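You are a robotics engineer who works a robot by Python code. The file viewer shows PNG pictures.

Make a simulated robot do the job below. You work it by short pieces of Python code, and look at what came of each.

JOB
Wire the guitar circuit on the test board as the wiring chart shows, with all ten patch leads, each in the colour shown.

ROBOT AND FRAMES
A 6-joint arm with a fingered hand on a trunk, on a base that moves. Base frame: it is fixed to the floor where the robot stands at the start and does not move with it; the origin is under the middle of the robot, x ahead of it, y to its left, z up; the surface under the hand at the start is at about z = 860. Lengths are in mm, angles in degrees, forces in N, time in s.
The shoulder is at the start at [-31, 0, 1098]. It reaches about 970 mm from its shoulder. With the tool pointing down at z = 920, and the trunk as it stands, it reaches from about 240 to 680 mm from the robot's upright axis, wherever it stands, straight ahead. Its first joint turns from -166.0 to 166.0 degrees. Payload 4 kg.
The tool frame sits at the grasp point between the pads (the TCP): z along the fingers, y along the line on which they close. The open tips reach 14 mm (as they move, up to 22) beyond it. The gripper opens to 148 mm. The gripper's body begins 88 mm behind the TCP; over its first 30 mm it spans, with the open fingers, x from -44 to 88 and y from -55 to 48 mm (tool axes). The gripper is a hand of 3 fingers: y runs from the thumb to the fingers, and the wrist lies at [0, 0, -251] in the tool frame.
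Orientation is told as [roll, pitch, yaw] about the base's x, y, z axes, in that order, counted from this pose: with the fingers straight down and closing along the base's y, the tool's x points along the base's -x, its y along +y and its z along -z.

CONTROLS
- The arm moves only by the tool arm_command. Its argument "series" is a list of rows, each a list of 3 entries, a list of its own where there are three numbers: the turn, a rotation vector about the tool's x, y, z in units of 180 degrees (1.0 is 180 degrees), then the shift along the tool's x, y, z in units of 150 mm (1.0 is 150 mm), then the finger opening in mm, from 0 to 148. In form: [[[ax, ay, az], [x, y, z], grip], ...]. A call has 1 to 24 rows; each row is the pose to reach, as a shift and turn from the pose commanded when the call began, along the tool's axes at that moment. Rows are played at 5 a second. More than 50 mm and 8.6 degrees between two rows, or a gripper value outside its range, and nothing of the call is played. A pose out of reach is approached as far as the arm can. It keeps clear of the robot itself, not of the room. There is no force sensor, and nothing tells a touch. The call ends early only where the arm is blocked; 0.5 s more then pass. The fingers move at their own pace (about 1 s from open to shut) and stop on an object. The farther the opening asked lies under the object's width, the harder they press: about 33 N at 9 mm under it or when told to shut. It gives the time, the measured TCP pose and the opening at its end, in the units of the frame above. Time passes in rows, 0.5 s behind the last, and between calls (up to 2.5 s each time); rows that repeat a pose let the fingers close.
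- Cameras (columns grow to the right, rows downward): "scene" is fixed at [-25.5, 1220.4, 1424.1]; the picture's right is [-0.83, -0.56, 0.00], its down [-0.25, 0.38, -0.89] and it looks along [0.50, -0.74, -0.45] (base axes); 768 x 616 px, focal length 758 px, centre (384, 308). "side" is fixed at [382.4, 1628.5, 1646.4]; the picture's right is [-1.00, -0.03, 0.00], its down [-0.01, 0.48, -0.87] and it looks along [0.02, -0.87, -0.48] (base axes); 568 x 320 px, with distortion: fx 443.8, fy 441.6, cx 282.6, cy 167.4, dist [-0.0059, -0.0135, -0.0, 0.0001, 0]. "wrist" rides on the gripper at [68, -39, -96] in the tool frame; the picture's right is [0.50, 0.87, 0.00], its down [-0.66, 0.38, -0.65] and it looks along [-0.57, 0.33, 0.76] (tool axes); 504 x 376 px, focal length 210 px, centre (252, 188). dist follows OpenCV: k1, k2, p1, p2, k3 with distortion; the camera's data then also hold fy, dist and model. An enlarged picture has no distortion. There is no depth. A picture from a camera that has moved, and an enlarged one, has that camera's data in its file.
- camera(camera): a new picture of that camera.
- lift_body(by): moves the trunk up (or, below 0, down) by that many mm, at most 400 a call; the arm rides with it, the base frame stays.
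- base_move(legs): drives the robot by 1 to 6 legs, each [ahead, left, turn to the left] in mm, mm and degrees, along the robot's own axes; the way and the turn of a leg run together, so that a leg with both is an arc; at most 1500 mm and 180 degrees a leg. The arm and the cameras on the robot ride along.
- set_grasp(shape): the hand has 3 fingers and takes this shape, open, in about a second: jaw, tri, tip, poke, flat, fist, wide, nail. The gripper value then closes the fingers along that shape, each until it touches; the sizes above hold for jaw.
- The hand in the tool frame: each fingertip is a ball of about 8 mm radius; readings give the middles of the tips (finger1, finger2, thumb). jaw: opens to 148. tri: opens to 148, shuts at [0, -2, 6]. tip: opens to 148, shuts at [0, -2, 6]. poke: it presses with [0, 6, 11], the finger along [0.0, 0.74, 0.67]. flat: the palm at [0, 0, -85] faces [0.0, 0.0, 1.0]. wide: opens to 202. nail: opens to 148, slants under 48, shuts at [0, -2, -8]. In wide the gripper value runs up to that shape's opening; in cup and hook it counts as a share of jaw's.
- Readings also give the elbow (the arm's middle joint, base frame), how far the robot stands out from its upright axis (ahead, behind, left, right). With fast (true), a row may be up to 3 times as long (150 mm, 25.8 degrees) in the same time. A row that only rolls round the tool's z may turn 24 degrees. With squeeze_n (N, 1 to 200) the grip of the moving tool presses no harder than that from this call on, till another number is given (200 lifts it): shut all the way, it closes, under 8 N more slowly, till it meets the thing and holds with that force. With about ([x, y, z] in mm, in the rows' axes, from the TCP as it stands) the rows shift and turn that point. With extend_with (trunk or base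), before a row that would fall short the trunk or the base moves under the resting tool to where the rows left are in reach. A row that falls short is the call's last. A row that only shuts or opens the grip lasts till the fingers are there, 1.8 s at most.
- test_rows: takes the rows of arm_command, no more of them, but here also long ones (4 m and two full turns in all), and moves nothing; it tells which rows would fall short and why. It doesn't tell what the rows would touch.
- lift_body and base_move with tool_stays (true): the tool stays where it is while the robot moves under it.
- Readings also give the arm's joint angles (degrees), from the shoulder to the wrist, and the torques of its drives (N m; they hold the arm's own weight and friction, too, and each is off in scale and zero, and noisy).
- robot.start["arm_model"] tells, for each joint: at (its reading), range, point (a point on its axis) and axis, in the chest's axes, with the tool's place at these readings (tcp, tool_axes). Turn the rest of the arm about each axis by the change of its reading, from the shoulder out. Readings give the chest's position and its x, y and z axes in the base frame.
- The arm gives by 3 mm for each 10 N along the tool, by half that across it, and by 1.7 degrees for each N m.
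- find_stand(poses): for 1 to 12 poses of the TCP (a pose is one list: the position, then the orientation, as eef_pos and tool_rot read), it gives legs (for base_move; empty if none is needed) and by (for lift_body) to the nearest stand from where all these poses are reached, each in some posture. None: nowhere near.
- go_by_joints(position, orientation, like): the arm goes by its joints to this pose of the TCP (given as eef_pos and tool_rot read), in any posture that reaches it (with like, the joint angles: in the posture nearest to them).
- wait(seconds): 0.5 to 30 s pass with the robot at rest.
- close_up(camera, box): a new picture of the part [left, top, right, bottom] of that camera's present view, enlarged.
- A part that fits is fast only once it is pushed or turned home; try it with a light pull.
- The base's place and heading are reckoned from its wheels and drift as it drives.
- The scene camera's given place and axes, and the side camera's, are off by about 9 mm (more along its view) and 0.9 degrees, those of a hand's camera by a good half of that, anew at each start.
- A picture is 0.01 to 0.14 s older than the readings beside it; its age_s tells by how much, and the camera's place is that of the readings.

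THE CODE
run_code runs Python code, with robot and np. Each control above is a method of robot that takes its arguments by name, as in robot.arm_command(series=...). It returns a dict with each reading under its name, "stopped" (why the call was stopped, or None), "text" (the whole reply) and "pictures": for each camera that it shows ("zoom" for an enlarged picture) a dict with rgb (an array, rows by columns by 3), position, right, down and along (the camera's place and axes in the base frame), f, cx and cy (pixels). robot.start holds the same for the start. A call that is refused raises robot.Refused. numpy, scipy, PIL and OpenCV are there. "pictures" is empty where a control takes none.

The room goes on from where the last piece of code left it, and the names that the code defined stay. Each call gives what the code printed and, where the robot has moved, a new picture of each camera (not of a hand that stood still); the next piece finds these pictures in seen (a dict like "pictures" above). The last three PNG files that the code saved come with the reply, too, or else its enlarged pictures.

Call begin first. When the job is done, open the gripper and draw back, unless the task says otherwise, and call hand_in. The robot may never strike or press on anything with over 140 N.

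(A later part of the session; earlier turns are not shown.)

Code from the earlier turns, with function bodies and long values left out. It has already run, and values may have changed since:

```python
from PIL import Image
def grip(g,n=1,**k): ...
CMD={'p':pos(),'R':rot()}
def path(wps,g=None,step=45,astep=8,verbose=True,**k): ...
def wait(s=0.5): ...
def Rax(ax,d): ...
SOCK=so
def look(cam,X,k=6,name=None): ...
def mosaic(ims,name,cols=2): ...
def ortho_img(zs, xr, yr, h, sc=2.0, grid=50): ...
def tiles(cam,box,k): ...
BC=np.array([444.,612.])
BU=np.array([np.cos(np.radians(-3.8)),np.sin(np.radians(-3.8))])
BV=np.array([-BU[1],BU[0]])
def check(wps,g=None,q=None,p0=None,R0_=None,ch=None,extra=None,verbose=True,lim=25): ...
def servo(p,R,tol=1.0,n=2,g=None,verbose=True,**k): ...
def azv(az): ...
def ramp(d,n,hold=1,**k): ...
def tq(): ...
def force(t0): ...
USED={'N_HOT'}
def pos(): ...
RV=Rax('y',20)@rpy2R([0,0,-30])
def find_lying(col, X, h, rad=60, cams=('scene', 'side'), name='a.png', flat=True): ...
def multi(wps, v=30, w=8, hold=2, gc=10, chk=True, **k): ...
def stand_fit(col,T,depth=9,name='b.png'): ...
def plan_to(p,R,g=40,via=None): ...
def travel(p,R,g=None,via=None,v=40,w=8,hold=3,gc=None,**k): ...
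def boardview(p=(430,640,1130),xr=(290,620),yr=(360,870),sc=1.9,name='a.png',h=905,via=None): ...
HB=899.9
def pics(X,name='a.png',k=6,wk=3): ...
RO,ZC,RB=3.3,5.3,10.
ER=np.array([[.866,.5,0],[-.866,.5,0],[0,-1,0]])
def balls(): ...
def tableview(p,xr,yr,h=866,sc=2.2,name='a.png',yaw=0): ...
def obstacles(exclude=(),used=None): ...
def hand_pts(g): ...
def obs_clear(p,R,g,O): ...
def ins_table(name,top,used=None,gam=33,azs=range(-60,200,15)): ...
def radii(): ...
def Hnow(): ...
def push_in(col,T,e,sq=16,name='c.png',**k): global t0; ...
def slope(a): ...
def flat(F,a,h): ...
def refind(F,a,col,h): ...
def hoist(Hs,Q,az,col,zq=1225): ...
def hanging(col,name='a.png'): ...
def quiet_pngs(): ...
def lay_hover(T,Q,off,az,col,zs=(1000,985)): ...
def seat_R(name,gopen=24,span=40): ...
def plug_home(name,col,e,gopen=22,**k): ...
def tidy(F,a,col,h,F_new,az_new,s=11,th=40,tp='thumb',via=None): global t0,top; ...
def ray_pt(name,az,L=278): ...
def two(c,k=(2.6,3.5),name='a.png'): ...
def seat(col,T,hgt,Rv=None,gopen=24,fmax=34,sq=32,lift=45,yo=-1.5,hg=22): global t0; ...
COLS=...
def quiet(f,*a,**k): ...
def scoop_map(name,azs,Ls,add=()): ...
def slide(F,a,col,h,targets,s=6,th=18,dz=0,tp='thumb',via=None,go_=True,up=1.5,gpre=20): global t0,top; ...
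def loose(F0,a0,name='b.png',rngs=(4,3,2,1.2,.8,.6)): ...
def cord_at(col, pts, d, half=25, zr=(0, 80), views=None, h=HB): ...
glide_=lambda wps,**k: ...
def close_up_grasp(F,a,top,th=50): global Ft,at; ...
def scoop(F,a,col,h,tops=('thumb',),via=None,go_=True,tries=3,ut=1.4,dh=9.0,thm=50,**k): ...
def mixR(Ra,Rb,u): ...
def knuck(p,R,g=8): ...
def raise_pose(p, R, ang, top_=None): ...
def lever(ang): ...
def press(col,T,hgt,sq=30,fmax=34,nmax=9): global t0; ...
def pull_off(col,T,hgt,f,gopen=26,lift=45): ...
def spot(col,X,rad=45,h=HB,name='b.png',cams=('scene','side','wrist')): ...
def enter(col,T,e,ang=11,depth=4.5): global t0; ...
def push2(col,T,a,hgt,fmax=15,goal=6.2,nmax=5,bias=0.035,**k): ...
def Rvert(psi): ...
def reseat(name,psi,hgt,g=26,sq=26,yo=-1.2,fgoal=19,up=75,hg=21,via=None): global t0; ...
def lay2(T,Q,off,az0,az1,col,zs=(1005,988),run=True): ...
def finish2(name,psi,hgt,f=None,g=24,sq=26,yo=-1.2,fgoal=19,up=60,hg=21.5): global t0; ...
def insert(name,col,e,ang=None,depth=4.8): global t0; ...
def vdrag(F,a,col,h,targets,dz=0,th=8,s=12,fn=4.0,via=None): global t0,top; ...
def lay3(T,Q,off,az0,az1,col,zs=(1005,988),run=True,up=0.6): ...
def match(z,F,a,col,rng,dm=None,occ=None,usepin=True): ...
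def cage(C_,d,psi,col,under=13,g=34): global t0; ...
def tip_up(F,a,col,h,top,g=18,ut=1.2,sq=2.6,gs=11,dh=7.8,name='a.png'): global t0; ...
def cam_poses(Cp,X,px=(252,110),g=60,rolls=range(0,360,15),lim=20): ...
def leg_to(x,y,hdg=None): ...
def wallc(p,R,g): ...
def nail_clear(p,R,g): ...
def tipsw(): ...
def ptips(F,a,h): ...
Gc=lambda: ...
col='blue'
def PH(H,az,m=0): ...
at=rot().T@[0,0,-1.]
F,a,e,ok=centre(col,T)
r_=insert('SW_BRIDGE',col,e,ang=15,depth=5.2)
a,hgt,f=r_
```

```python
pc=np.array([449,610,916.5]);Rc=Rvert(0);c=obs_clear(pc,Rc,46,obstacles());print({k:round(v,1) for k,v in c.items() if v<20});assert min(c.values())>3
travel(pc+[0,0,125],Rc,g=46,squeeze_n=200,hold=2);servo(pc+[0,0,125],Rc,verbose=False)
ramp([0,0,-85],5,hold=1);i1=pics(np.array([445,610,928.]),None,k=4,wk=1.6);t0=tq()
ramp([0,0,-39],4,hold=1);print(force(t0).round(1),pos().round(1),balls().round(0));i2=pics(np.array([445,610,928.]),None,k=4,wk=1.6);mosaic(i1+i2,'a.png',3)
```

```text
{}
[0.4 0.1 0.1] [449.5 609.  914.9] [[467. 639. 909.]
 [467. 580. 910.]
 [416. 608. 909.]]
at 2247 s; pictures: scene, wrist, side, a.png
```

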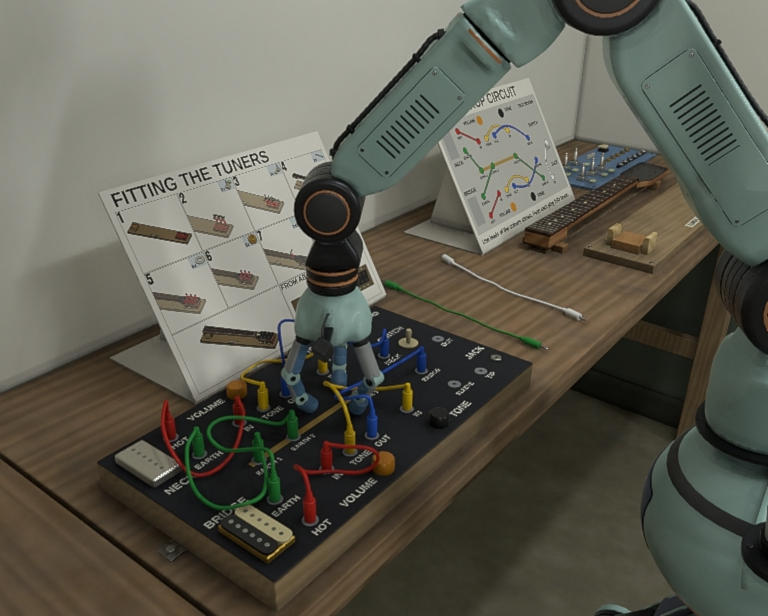

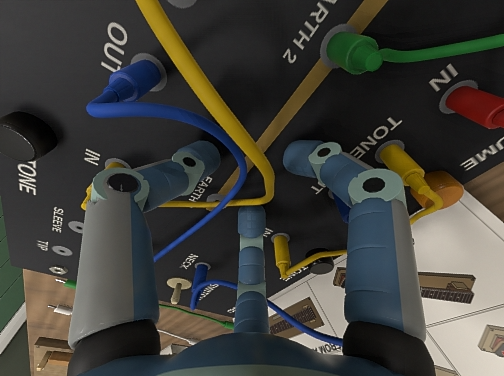

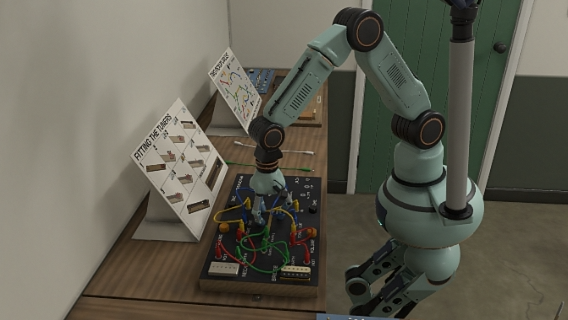

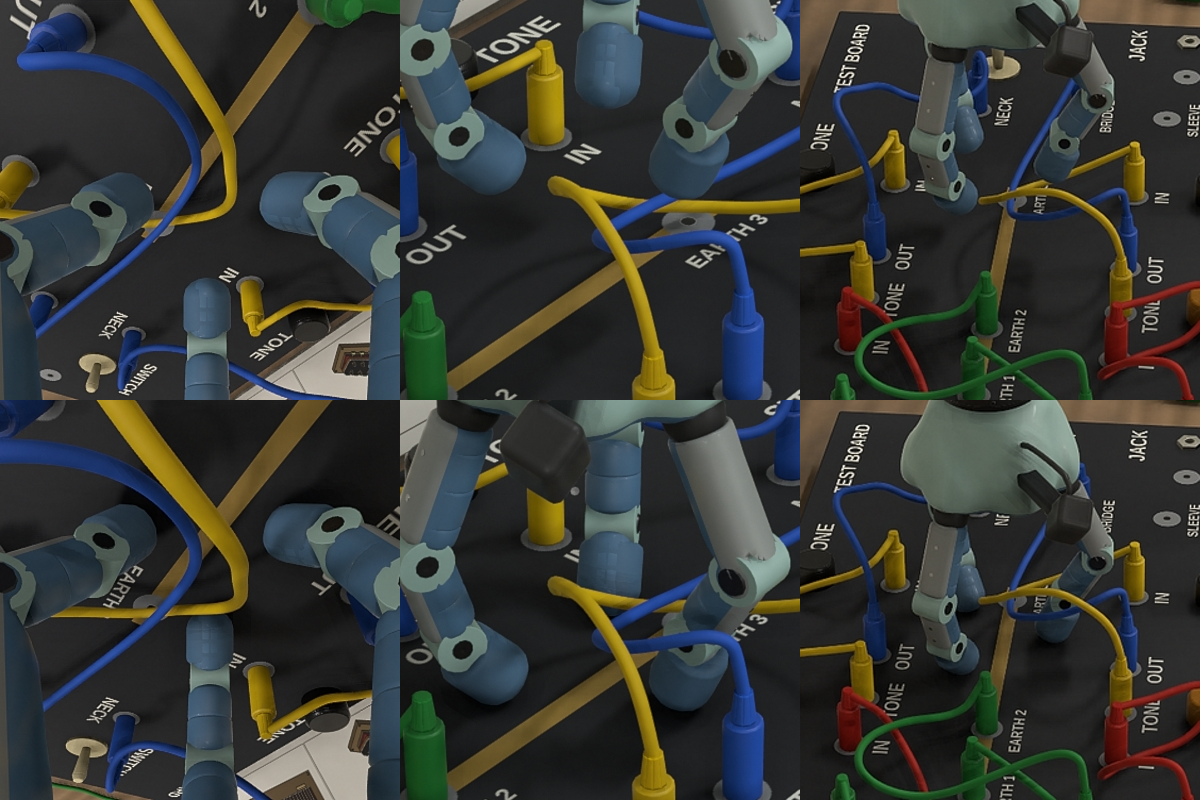

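```python
ramp([0,0,1],1,hold=0);t0=tq();grip(0,3,squeeze_n=8);print(radii(),force(t0).round(1));i1=pics(np.array([445,610,928.]),None,k=4,wk=1.6)
for p_ in ([440,608,940],[424,606,962],[400,604,975]):
    multi([(p_,Rc)],v=9,w=5,hold=1,gc=0,verbose=False);f=force(t0);print(radii(),f.round(1))
    if np.linalg.norm(f[:2])>3 or f[2]<-2: break
i2=pics(np.array([395,600,965.]),None,k=3.5,wk=1.3);mosaic(i1+i2,'a.png',3)
```

```text
[5.6 7.3 6.4] [-0.8 -0.6  3.1]
[5.6 7.7 6.4] [ 0.1 -0.2  1.3]
[5.6 7.7 6.4] [-0.  -0.4  3.5]
[5.6 7.7 6.4] [-0.7 -0.6  5.8]
at 2255 s; pictures: scene, wrist, side, a.png
```

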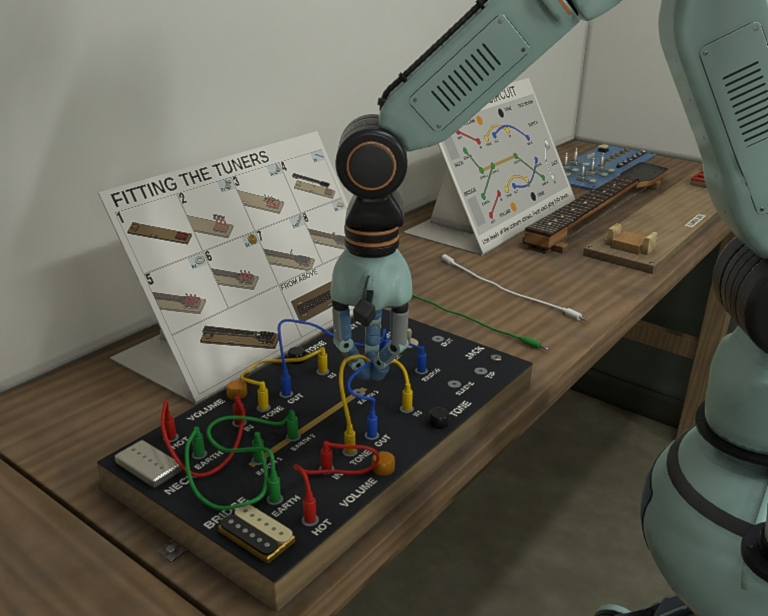

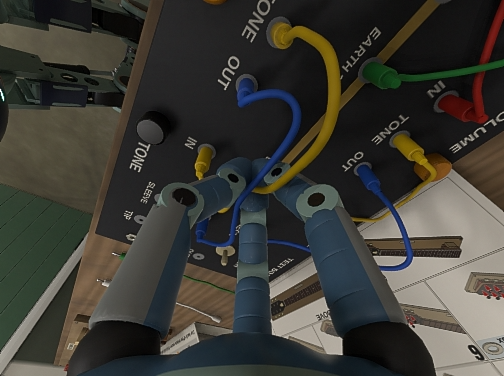

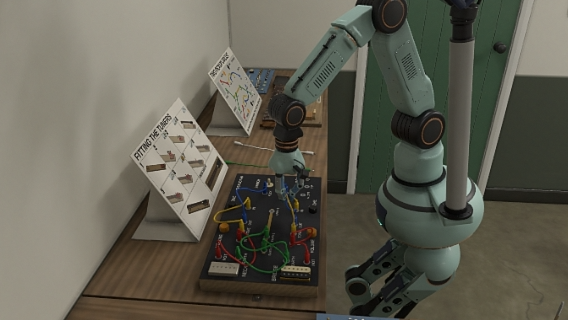

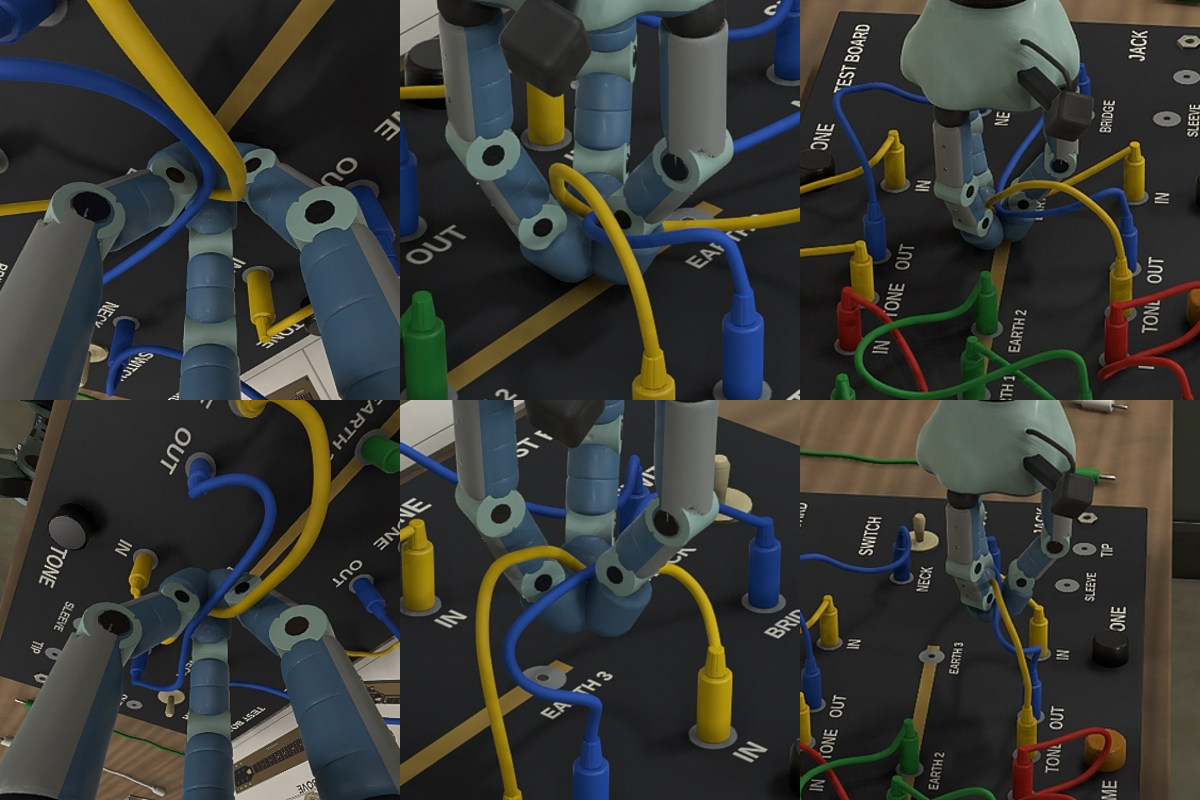

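```python
tp=tq()
for p_ in ([375,604,988],[348,604,982],[326,604,962],[314,604,940]):
    multi([(p_,Rc)],v=9,w=5,hold=1,gc=0,verbose=False);f=force(tp);tp=tq();print(radii(),f.round(1))
    if np.linalg.norm(f[:2])>2.5 or f[2]<-1.5: break
i1=pics(np.array([350,600,945.]),None,k=3.5,wk=1.3);wait(6)
i2=pics(np.array([350,600,945.]),None,k=3.5,wk=1.3);mosaic(i1+i2,'a.png',3)
```

```text
[5.6 7.7 6.4] [-0.5 -0.8 -0.4]
[5.6 7.7 4.7] [ 0.4 -1.3  2.5]
[5.6 7.1 4.7] [ 1.5 -0.6  1.9]
[5.6 7.1 4.7] [ 0.6 -0.4  2.3]
at 2266 s; pictures: scene, wrist, side, a.png
```

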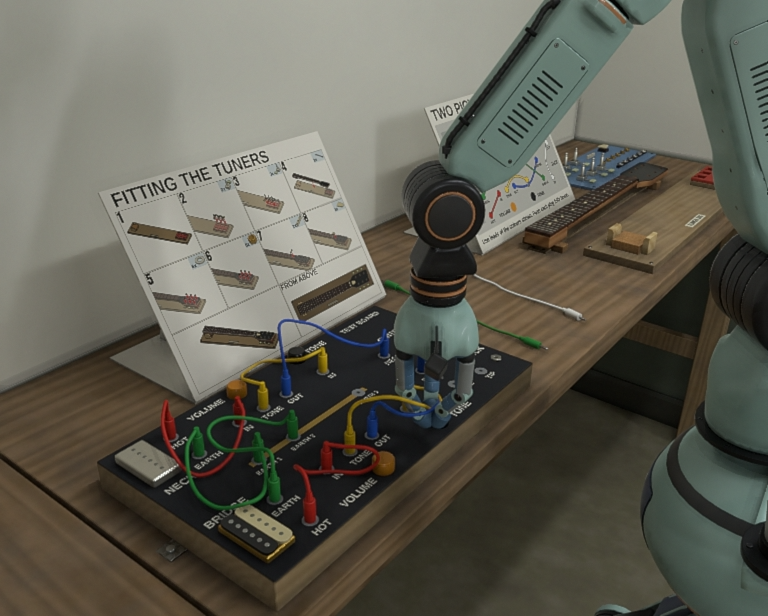

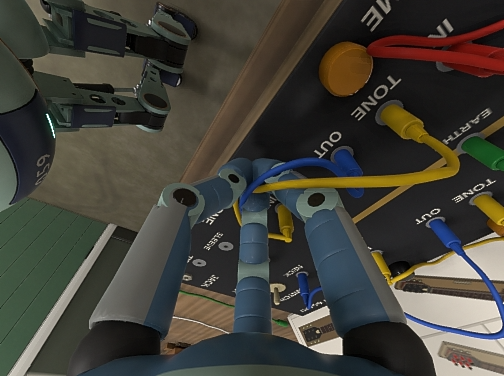

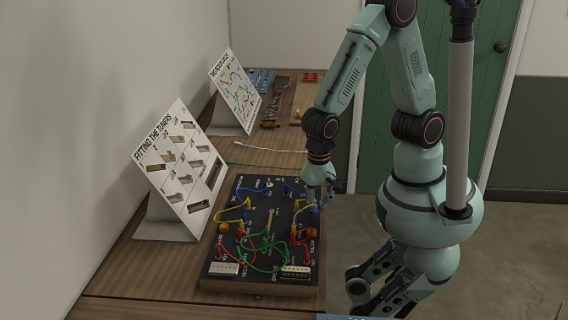

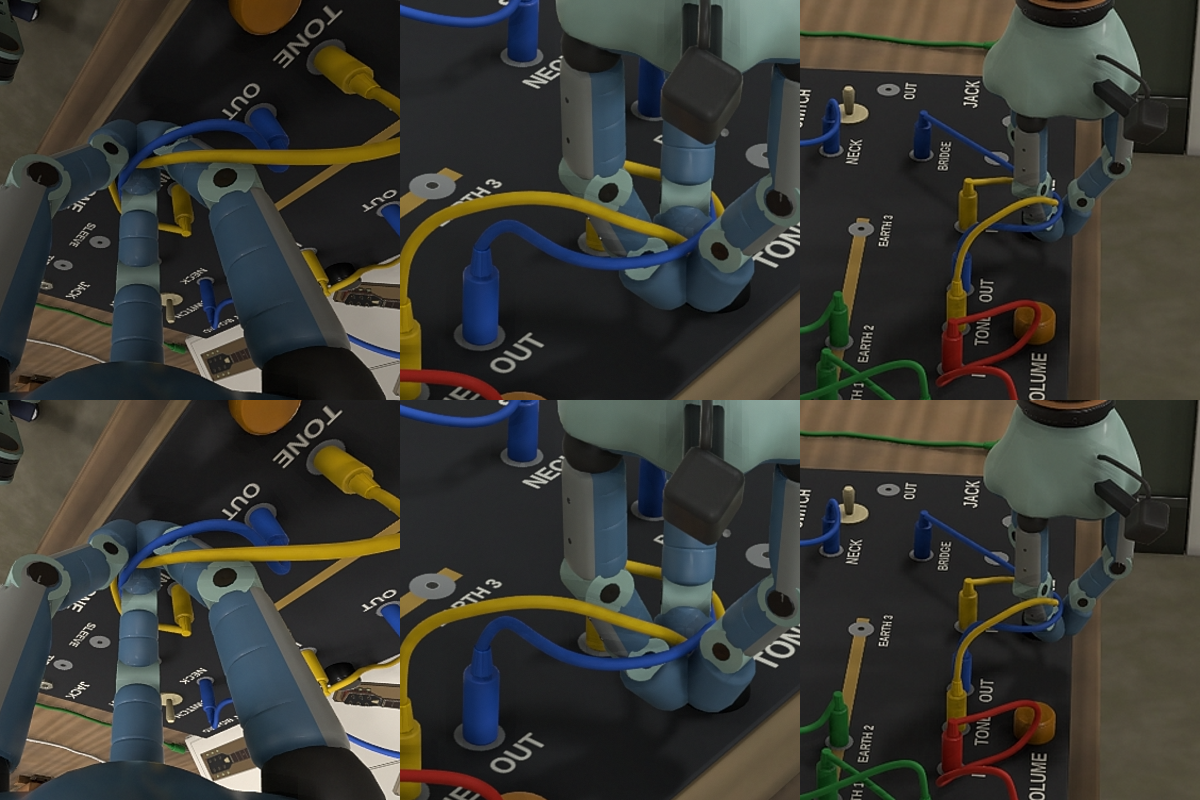

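```python
ramp([0,3,3],1,hold=0);grip(30,2,squeeze_n=200);i1=pics(np.array([350,600,945.]),None,k=3.5,wk=1.3)
ramp([6,0,22],3,hold=1);i2=pics(np.array([350,600,945.]),None,k=3.5,wk=1.3);ramp([0,0,75],5,hold=4);mosaic(i1+i2,'a.png',3)
two(np.array([380,580,930.]),(3.5,5),'b.png')
```

```text
at 2272 s; pictures: scene, wrist, side, a.png, b.png
```

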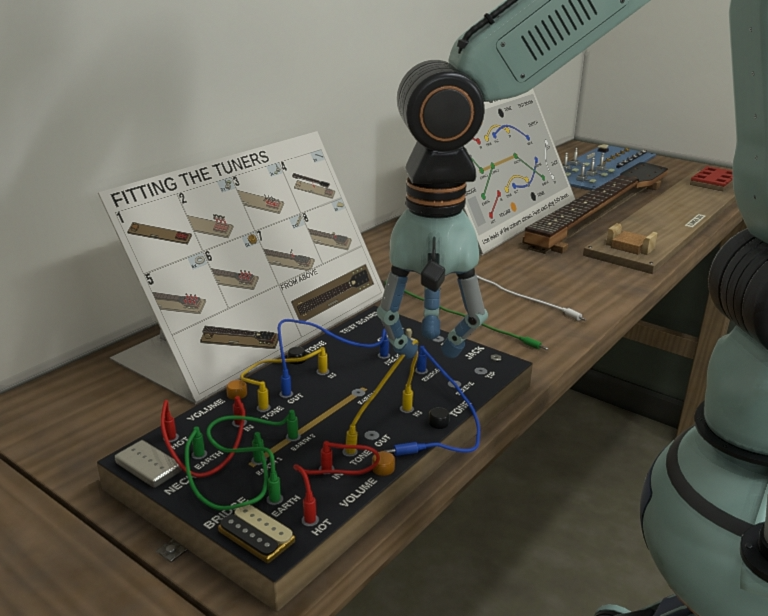

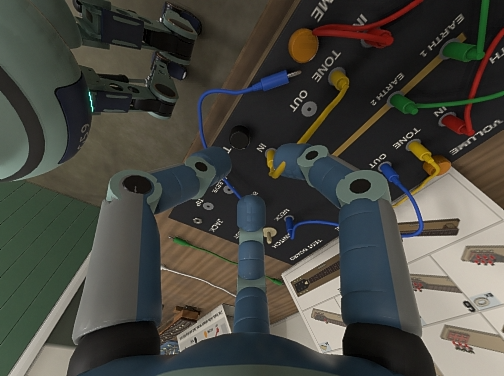

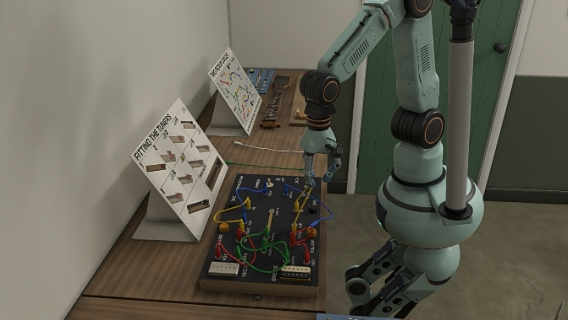

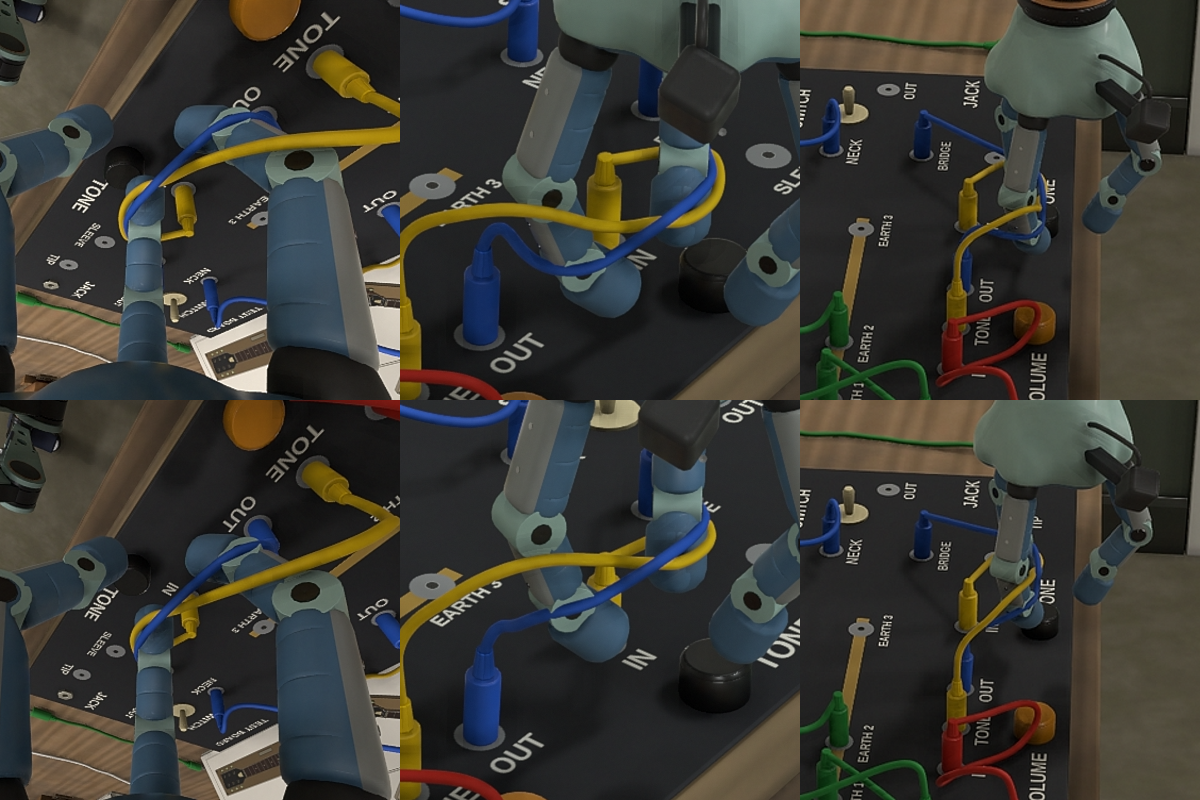

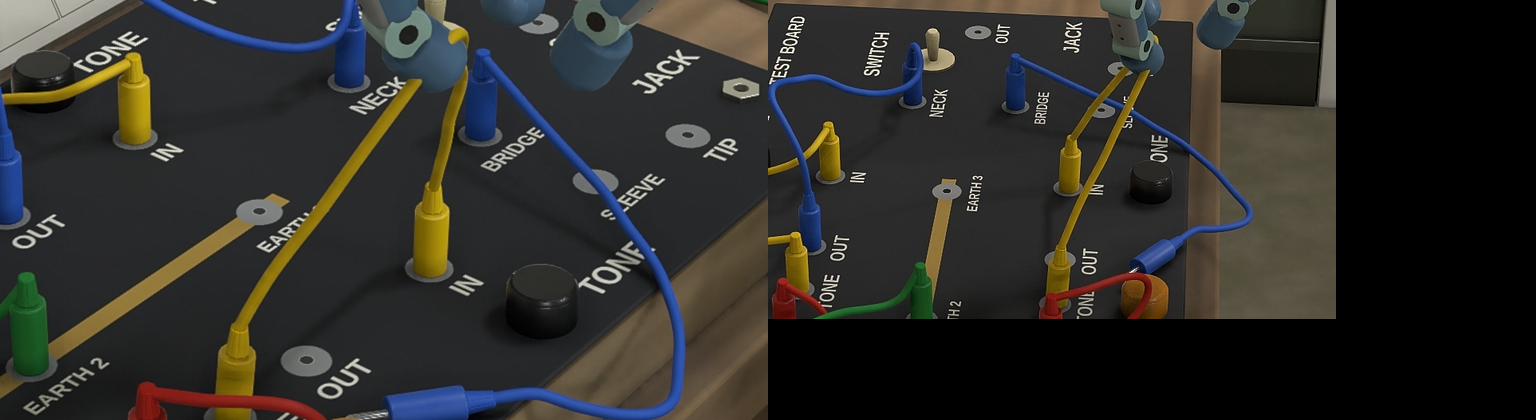

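```python
USED.discard('BV_OUT');t0=tq();ramp([0,0,-30],3,hold=2);print(force(t0).round(1),pos().round(0),balls().round(0))
pics(np.array([345,620,990.]),'a.png',k=4,wk=1.5)
for n in('BV_TONE','BT_IN','SW_BRIDGE'): stand_fit(COLS[n],SOCK[n],13.7,name=None)
Image.new('RGB',(8,8)).save('b.png');Image.new('RGB',(8,8)).save('c.png')
```

```text
[-3.3 -1.  10.6] [ 318.  606. 1009.] [[ 332.  628. 1005.]
 [ 331.  584. 1004.]
 [ 292.  607. 1004.]]
  standing: front height 0.45 a [ 0.04 -0.02 -1.  ] [[22, 21, 0, 0], [21, 11, 0, 0]] 0.22
  standing: front height 0.24 a [ 0.02 -0.03 -1.  ] [[28, 21, 0, 0], [24, 14, 0, 0]] 0.14
  standing: front height 0.48 a [ 0.   -0.01 -1.  ] [[9, 12, 0, 0], [28, 21, 0, 0]] 0.1
at 2274 s; pictures: scene, wrist, side, a.png, b.png, c.png
```

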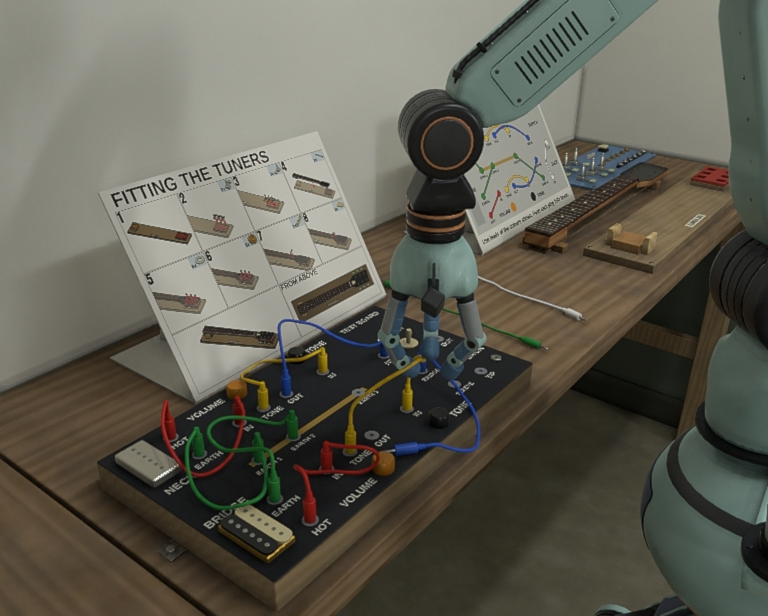

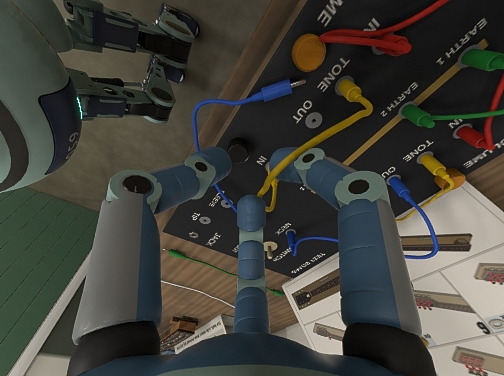

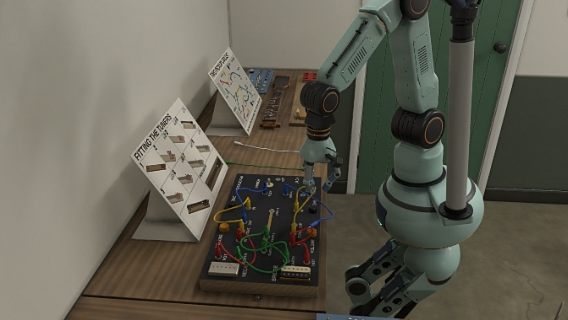

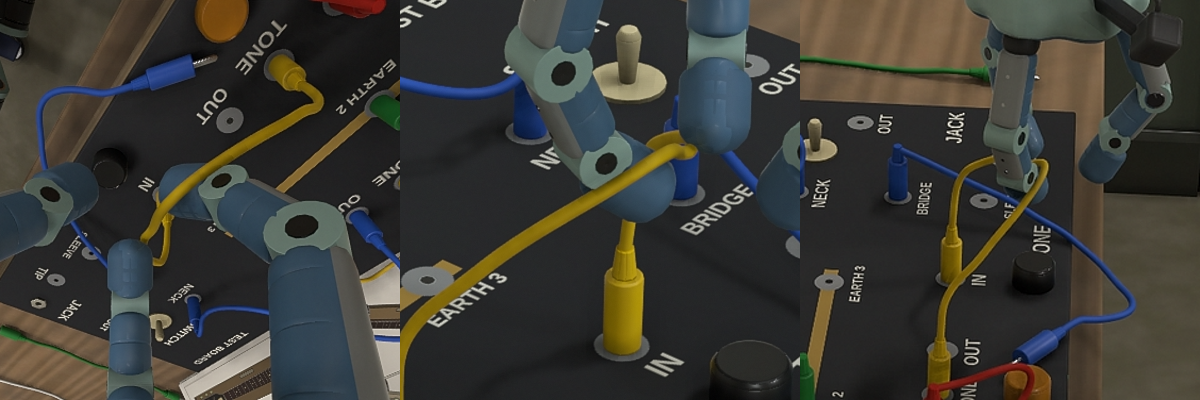

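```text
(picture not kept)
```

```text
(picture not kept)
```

```python
p0=CMD['p'].copy()+[0,0,-6]
for g_ in(50,70,90,110):
    path([(p0-azv(60)*(g_-30)/2,None)]*2,g=g_,verbose=False)
wait(0.5);print(balls().round(0));pics(np.array([345,620,985.]),'a.png',k=4,wk=1.3)
```

```text
[[331. 629. 999.]
 [331. 515. 998.]
 [232. 572. 998.]]
at 2277 s; pictures: scene, wrist, side, a.png
```

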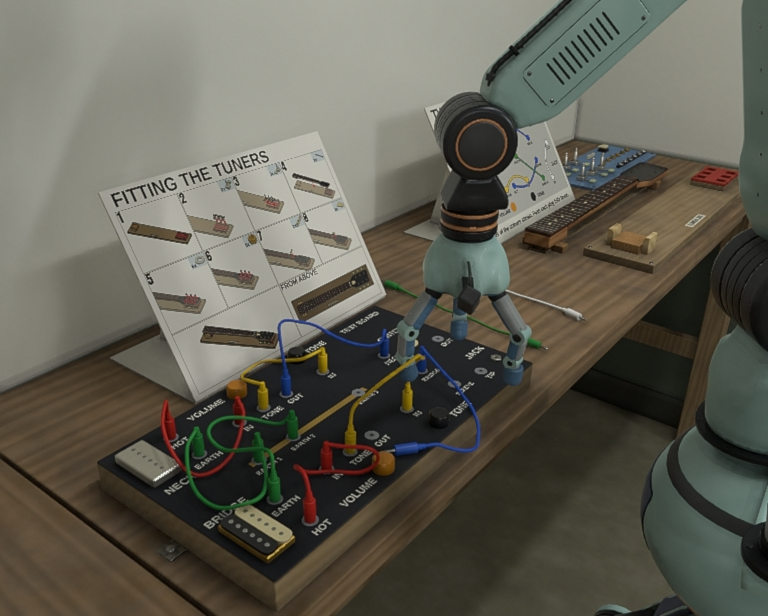

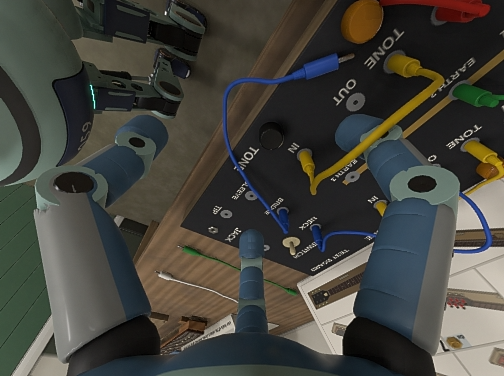

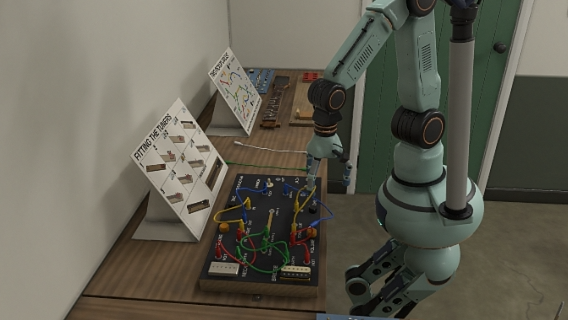

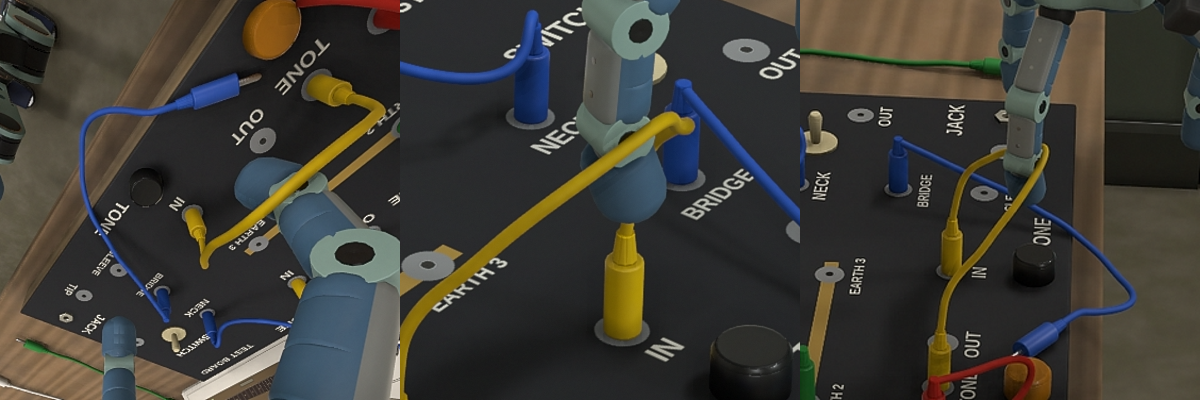

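```python
ramp([70,0,4],6,hold=2);i1=pics(np.array([390,620,990.]),None,k=4,wk=1.3);t0=tq()
for i in range(7):
    ramp([0,0,9],1,hold=1);f=force(t0);print(f.round(1),end=' ')
    if f[2]<-2.2: break
wait(1);i2=pics(np.array([400,620,970.]),None,k=3.5,wk=1.3);mosaic(i1+i2,'a.png',3)
```

```text
[ 0.1 -0.5 -0.1] [ 0.4 -0.  -0.5] [-0.2 -0.5 -0.6] [-0.1 -0.3 -2.3]
at 2282 s; pictures: scene, wrist, side, a.png
```

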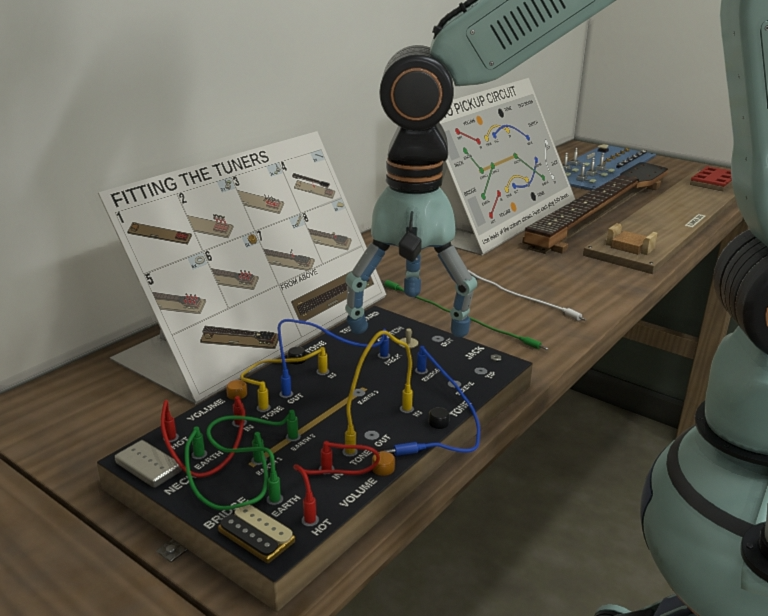

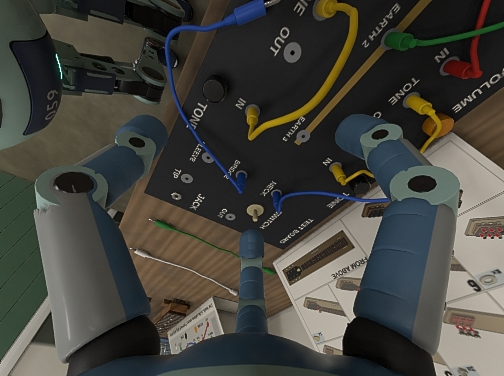

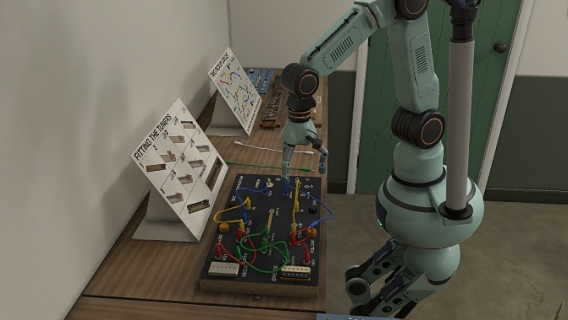

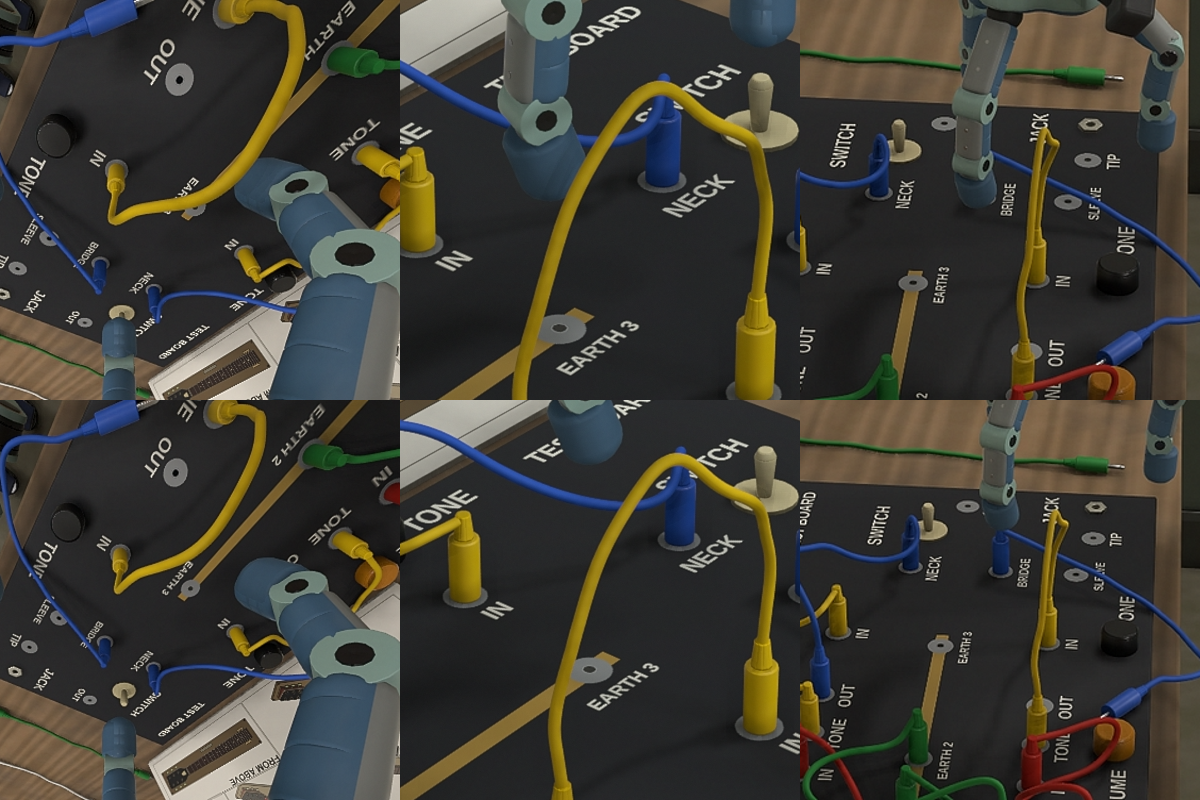

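```python
ramp([0,0,70],3,hold=1)
travel([370,560,1120],RV,g=148,squeeze_n=200)
zs=tiles('wrist',[100,0,420,245],3);ortho_img(zs,(220,470),(380,740),906,2.6).save('a.png')
cb=cord_at('blue',[(375,500),(345,525),(310,555)],azv(140),half=22,zr=(-30,60))+cord_at('blue',[(272,590)],azv(100),half=25,zr=(-40,50))+cord_at('blue',[(290,612)],azv(25),half=25,zr=(-40,40))
Fb,ab=find_lying('blue',(322,640),HB+6,40,('scene','side'),None)
im=tableview((400,200,1080),(240,660),(20,390),name='b.png',sc=1.9);Image.new('RGB',(8,8)).save('c.png')
```

```text
[376.7 502.  936.5] score 0.06 spread [6.8 8.  8.4]
[331.5 508.9 916.4] score 0.81 spread [0.3 0.4 1.1]
[307.8 552.4 931.3] score 0.00 spread [ 7.8  9.3 17. ]
[267.2 589.2 897.5] score 0.81 spread [0.8 0.1 1.2]
[291.6 608.5 903.6] score 0.79 spread [0.4 0.8 1. ]
fit F [332.53 649.68 905.76] a [0.66 0.75 0.  ] [[28, 16, 0, 0], [26, 12, 0, 0]] 0.12
az 48
at 2289 s; pictures: scene, wrist, side, a.png, b.png, c.png
```

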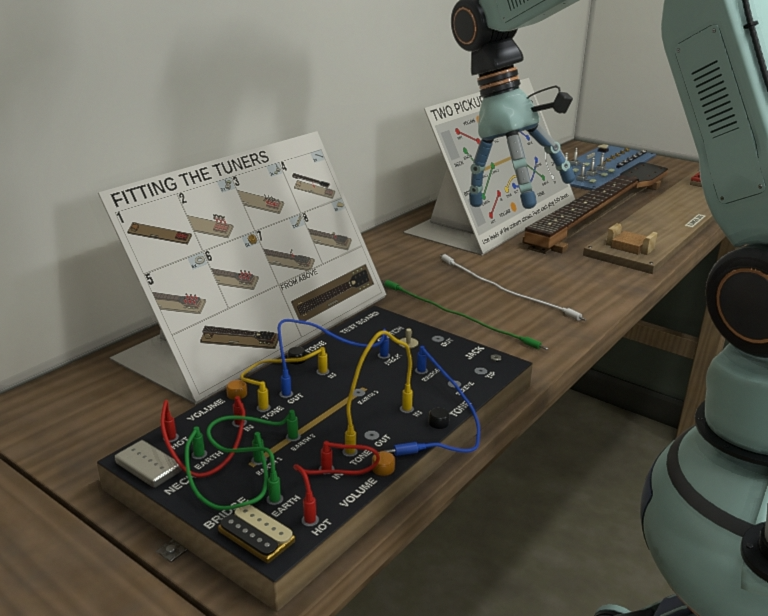

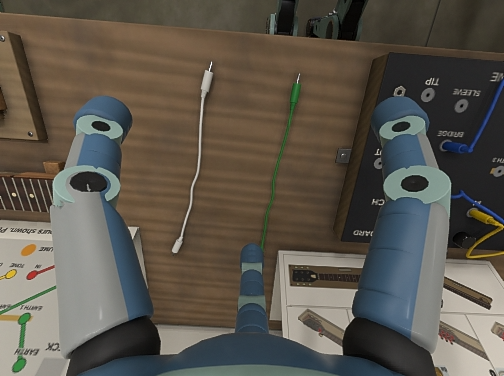

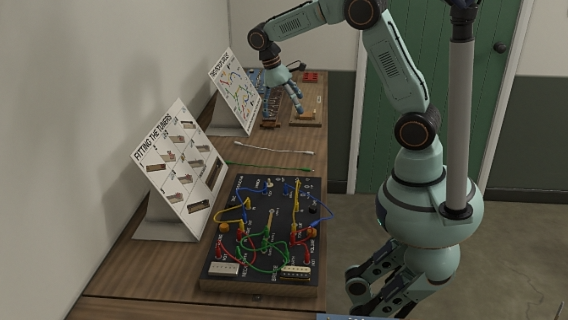

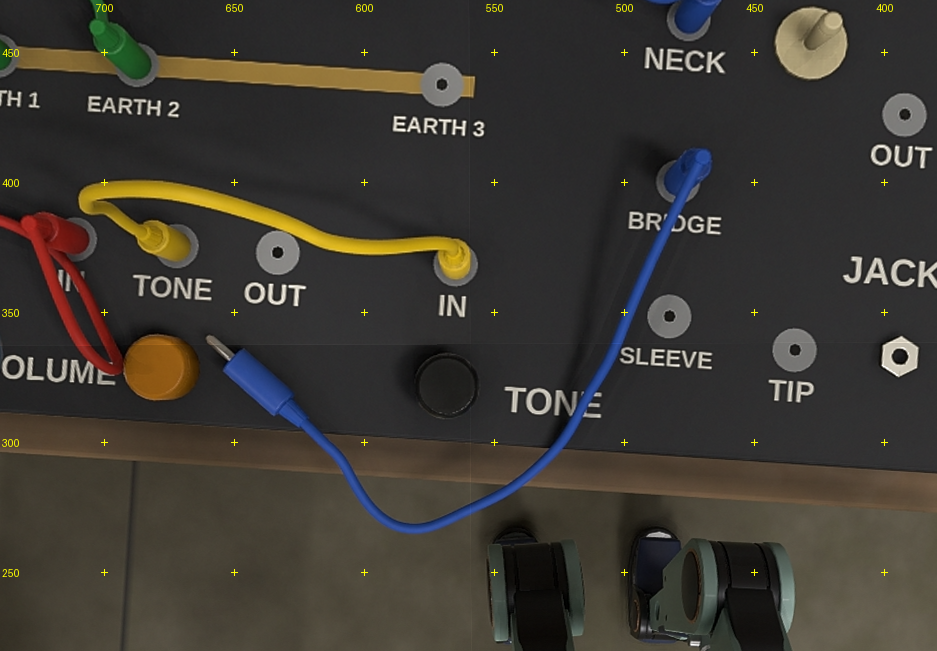

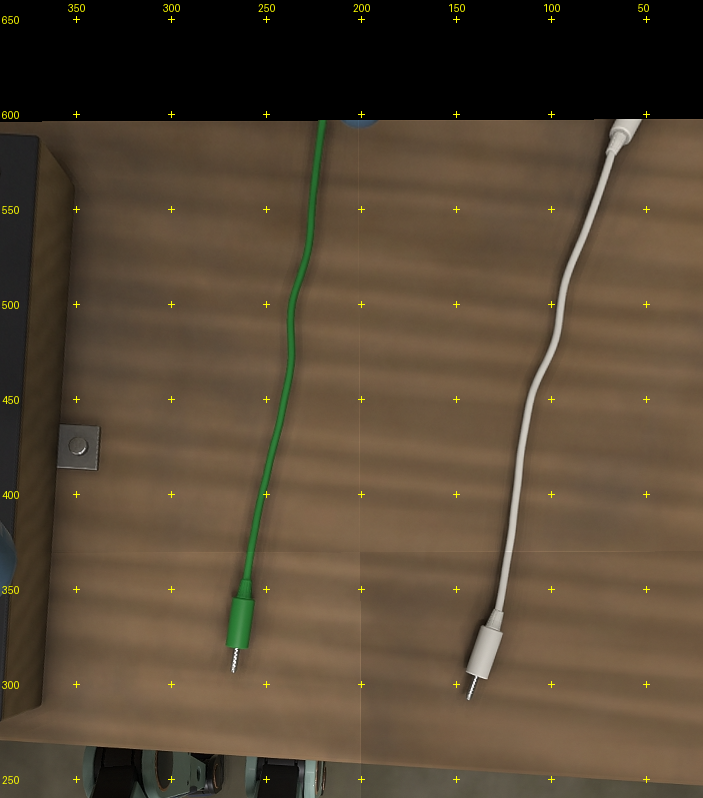

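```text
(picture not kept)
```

```python
col='green';h=860
F,a=find_lying(col,(332,264),866,40,('wrist','scene','side'),None)
F,a,ok=slide(F,a,col,h,[((322,225),181),((325,190),188)],s=11,th=22);print(F.round(0),np.degrees(np.arctan2(a[1],a[0])),ok)
Fg,ag=F.copy(),a.copy()
```

```text
fit F [319.56 265.58 866.1 ] a [-0.99  0.14 -0.01] [[28, 16, 0, 0], [28, 16, 0, 0], [28, 15, 0, 0]] 0.16
az 172
fit F [319.06 266.46 866.  ] a [-0.99  0.14 -0.  ] [[5, 8, 0, 0]] 0.06
[[-10.9, -15.8, 20.5], [-11.0, 20.4, 21.3], [18.6, 3.1, 33.2]]
down [ 2.4 -1.4  7.9] [[-12.0, -17.2, 11.4], [-12.7, 17.2, 11.0], [16.5, -0.3, 22.1]]
[12.4 13.2 11. ]
[13.5 13.2 11. ] [-0.2 -0.1 -2.2]
fit F [323.98 189.83 866.01] a [-0.98 -0.21 -0.  ] [[28, 16, 0, 0]] 0.17
[324. 190. 866.] -167.7745323776464 True
at 2301 s; pictures: scene, wrist, side, a.png
```

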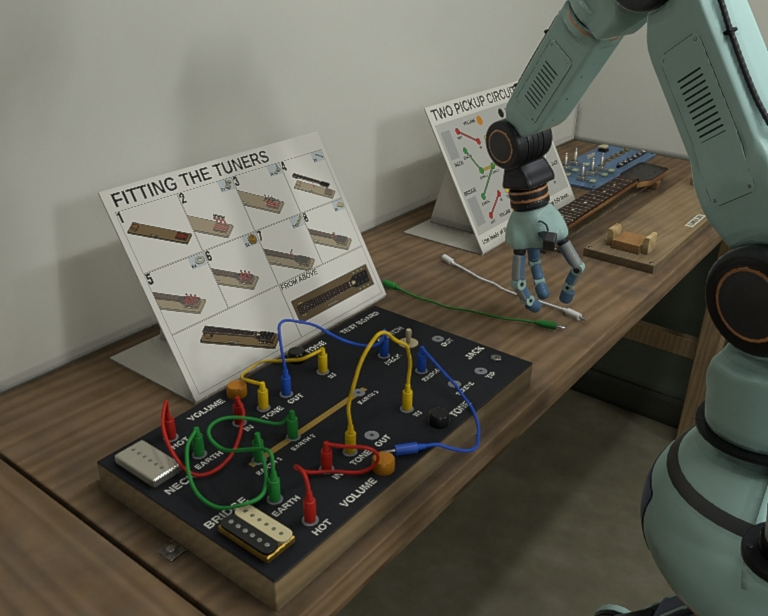

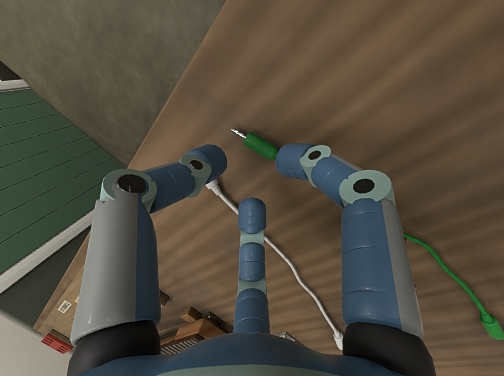

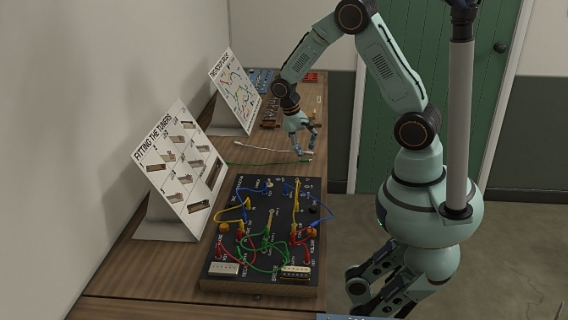

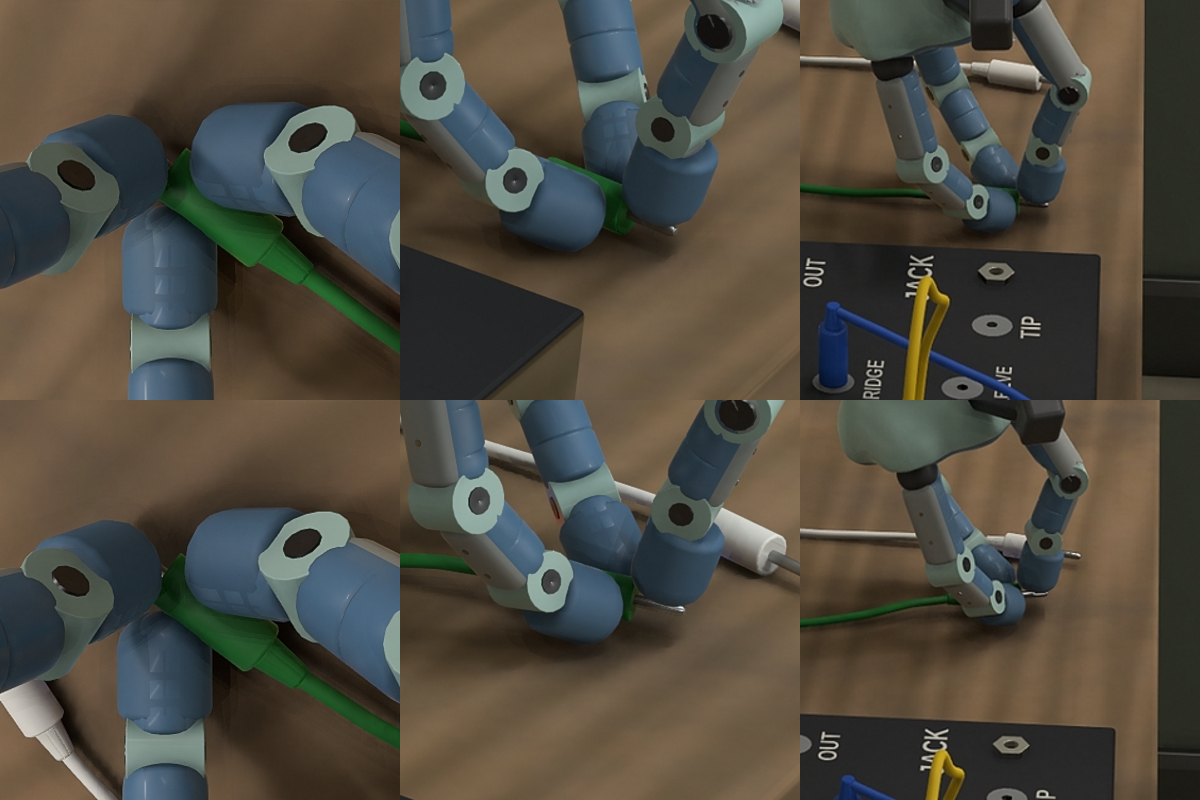

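```python
col='blue'
cb=cord_at('blue',[(268,572),(267,582),(270,592)],azv(90),half=20,zr=(-30,30),views=[look(c,np.array([267,582,898.]),6) for c in('scene','side')])
def edge_clear(p,R,g):
    hs=hand_pts(g);X=p+hs[:,:3]@R.T;d=np.stack([np.abs((X[:,:2]-BC)@BU)-141,np.abs((X[:,:2]-BC)@BV)-249,X[:,2]-900],1)
    return round((np.linalg.norm(np.maximum(d,0),axis=1)+np.minimum(d.max(1),0)-hs[:,3]).min(),1)
opts={}
for ps in(60,-60):
  for tl in(0,10,18):
    R=Rax('y',-tl)@Rvert(ps);e_in=R@ER[1 if ps==60 else 0];g_=28;r_=8+g_/2+RO
    ball=np.array([281,582,884.]);p=ball-e_in*r_-R[:,2]*ZC
    try: wps=quiet(plan_to,p+[0,0,90],R,g_,[np.array([330,420,1090.])])
    except Exception: print(ps,tl,'no way');continue
    ok,c,q=check(wps+[(p,R)],g=g_,verbose=False);opts[ps,tl]=(p,R)
    print(ps,tl,p.round(0),ok,q.round(0),'edge',edge_clear(p,R,g_),edge_clear(p,R,0),{k:round(v) for k,v in obs_clear(p,R,g_,obstacles()).items() if v<20},(p+(ER*r_+[0,0,ZC])@R.T).round(0).tolist())
Image.new('RGB',(8,8)).save('c.png')
```

```text
[278.5 572.  883.1] score 1.02 spread [7.4 0.  7.7]
[275.9 582.  888.6] score 1.02 spread [7.  0.  4.2]
[278.  592.  894.2] score 1.02 spread [7.  0.  2.7]
60 0 [256. 582. 889.] True [-38.   9. 141. -14.  23.  -9.] edge 1.1 10.8 {'kBT': 3} [[243.0, 604.0, 884.0], [281.0, 582.0, 884.0], [243.0, 560.0, 884.0]]
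60 10 [255. 582. 885.] False [-43.   8. 147. -52.  16.  33.] edge 4.6 15.0 {'kBT': 10} [[244.0, 604.0, 877.0], [281.0, 582.0, 884.0], [244.0, 560.0, 877.0]]
60 18 no way
-60 0 [256. 582. 889.] True [-38.   9. 141. -14.  23. 111.] edge 1.1 10.8 {'kBT': 3} [[281.0, 582.0, 884.0], [243.0, 560.0, 884.0], [243.0, 604.0, 884.0]]
-60 10 [255. 582. 885.] False [-43.   8. 147. -52.  16. 153.] edge 4.6 15.0 {'kBT': 10} [[281.0, 582.0, 884.0], [244.0, 560.0, 877.0], [244.0, 604.0, 877.0]]
-60 18 no way
at 2301 s; pictures: c.png
```

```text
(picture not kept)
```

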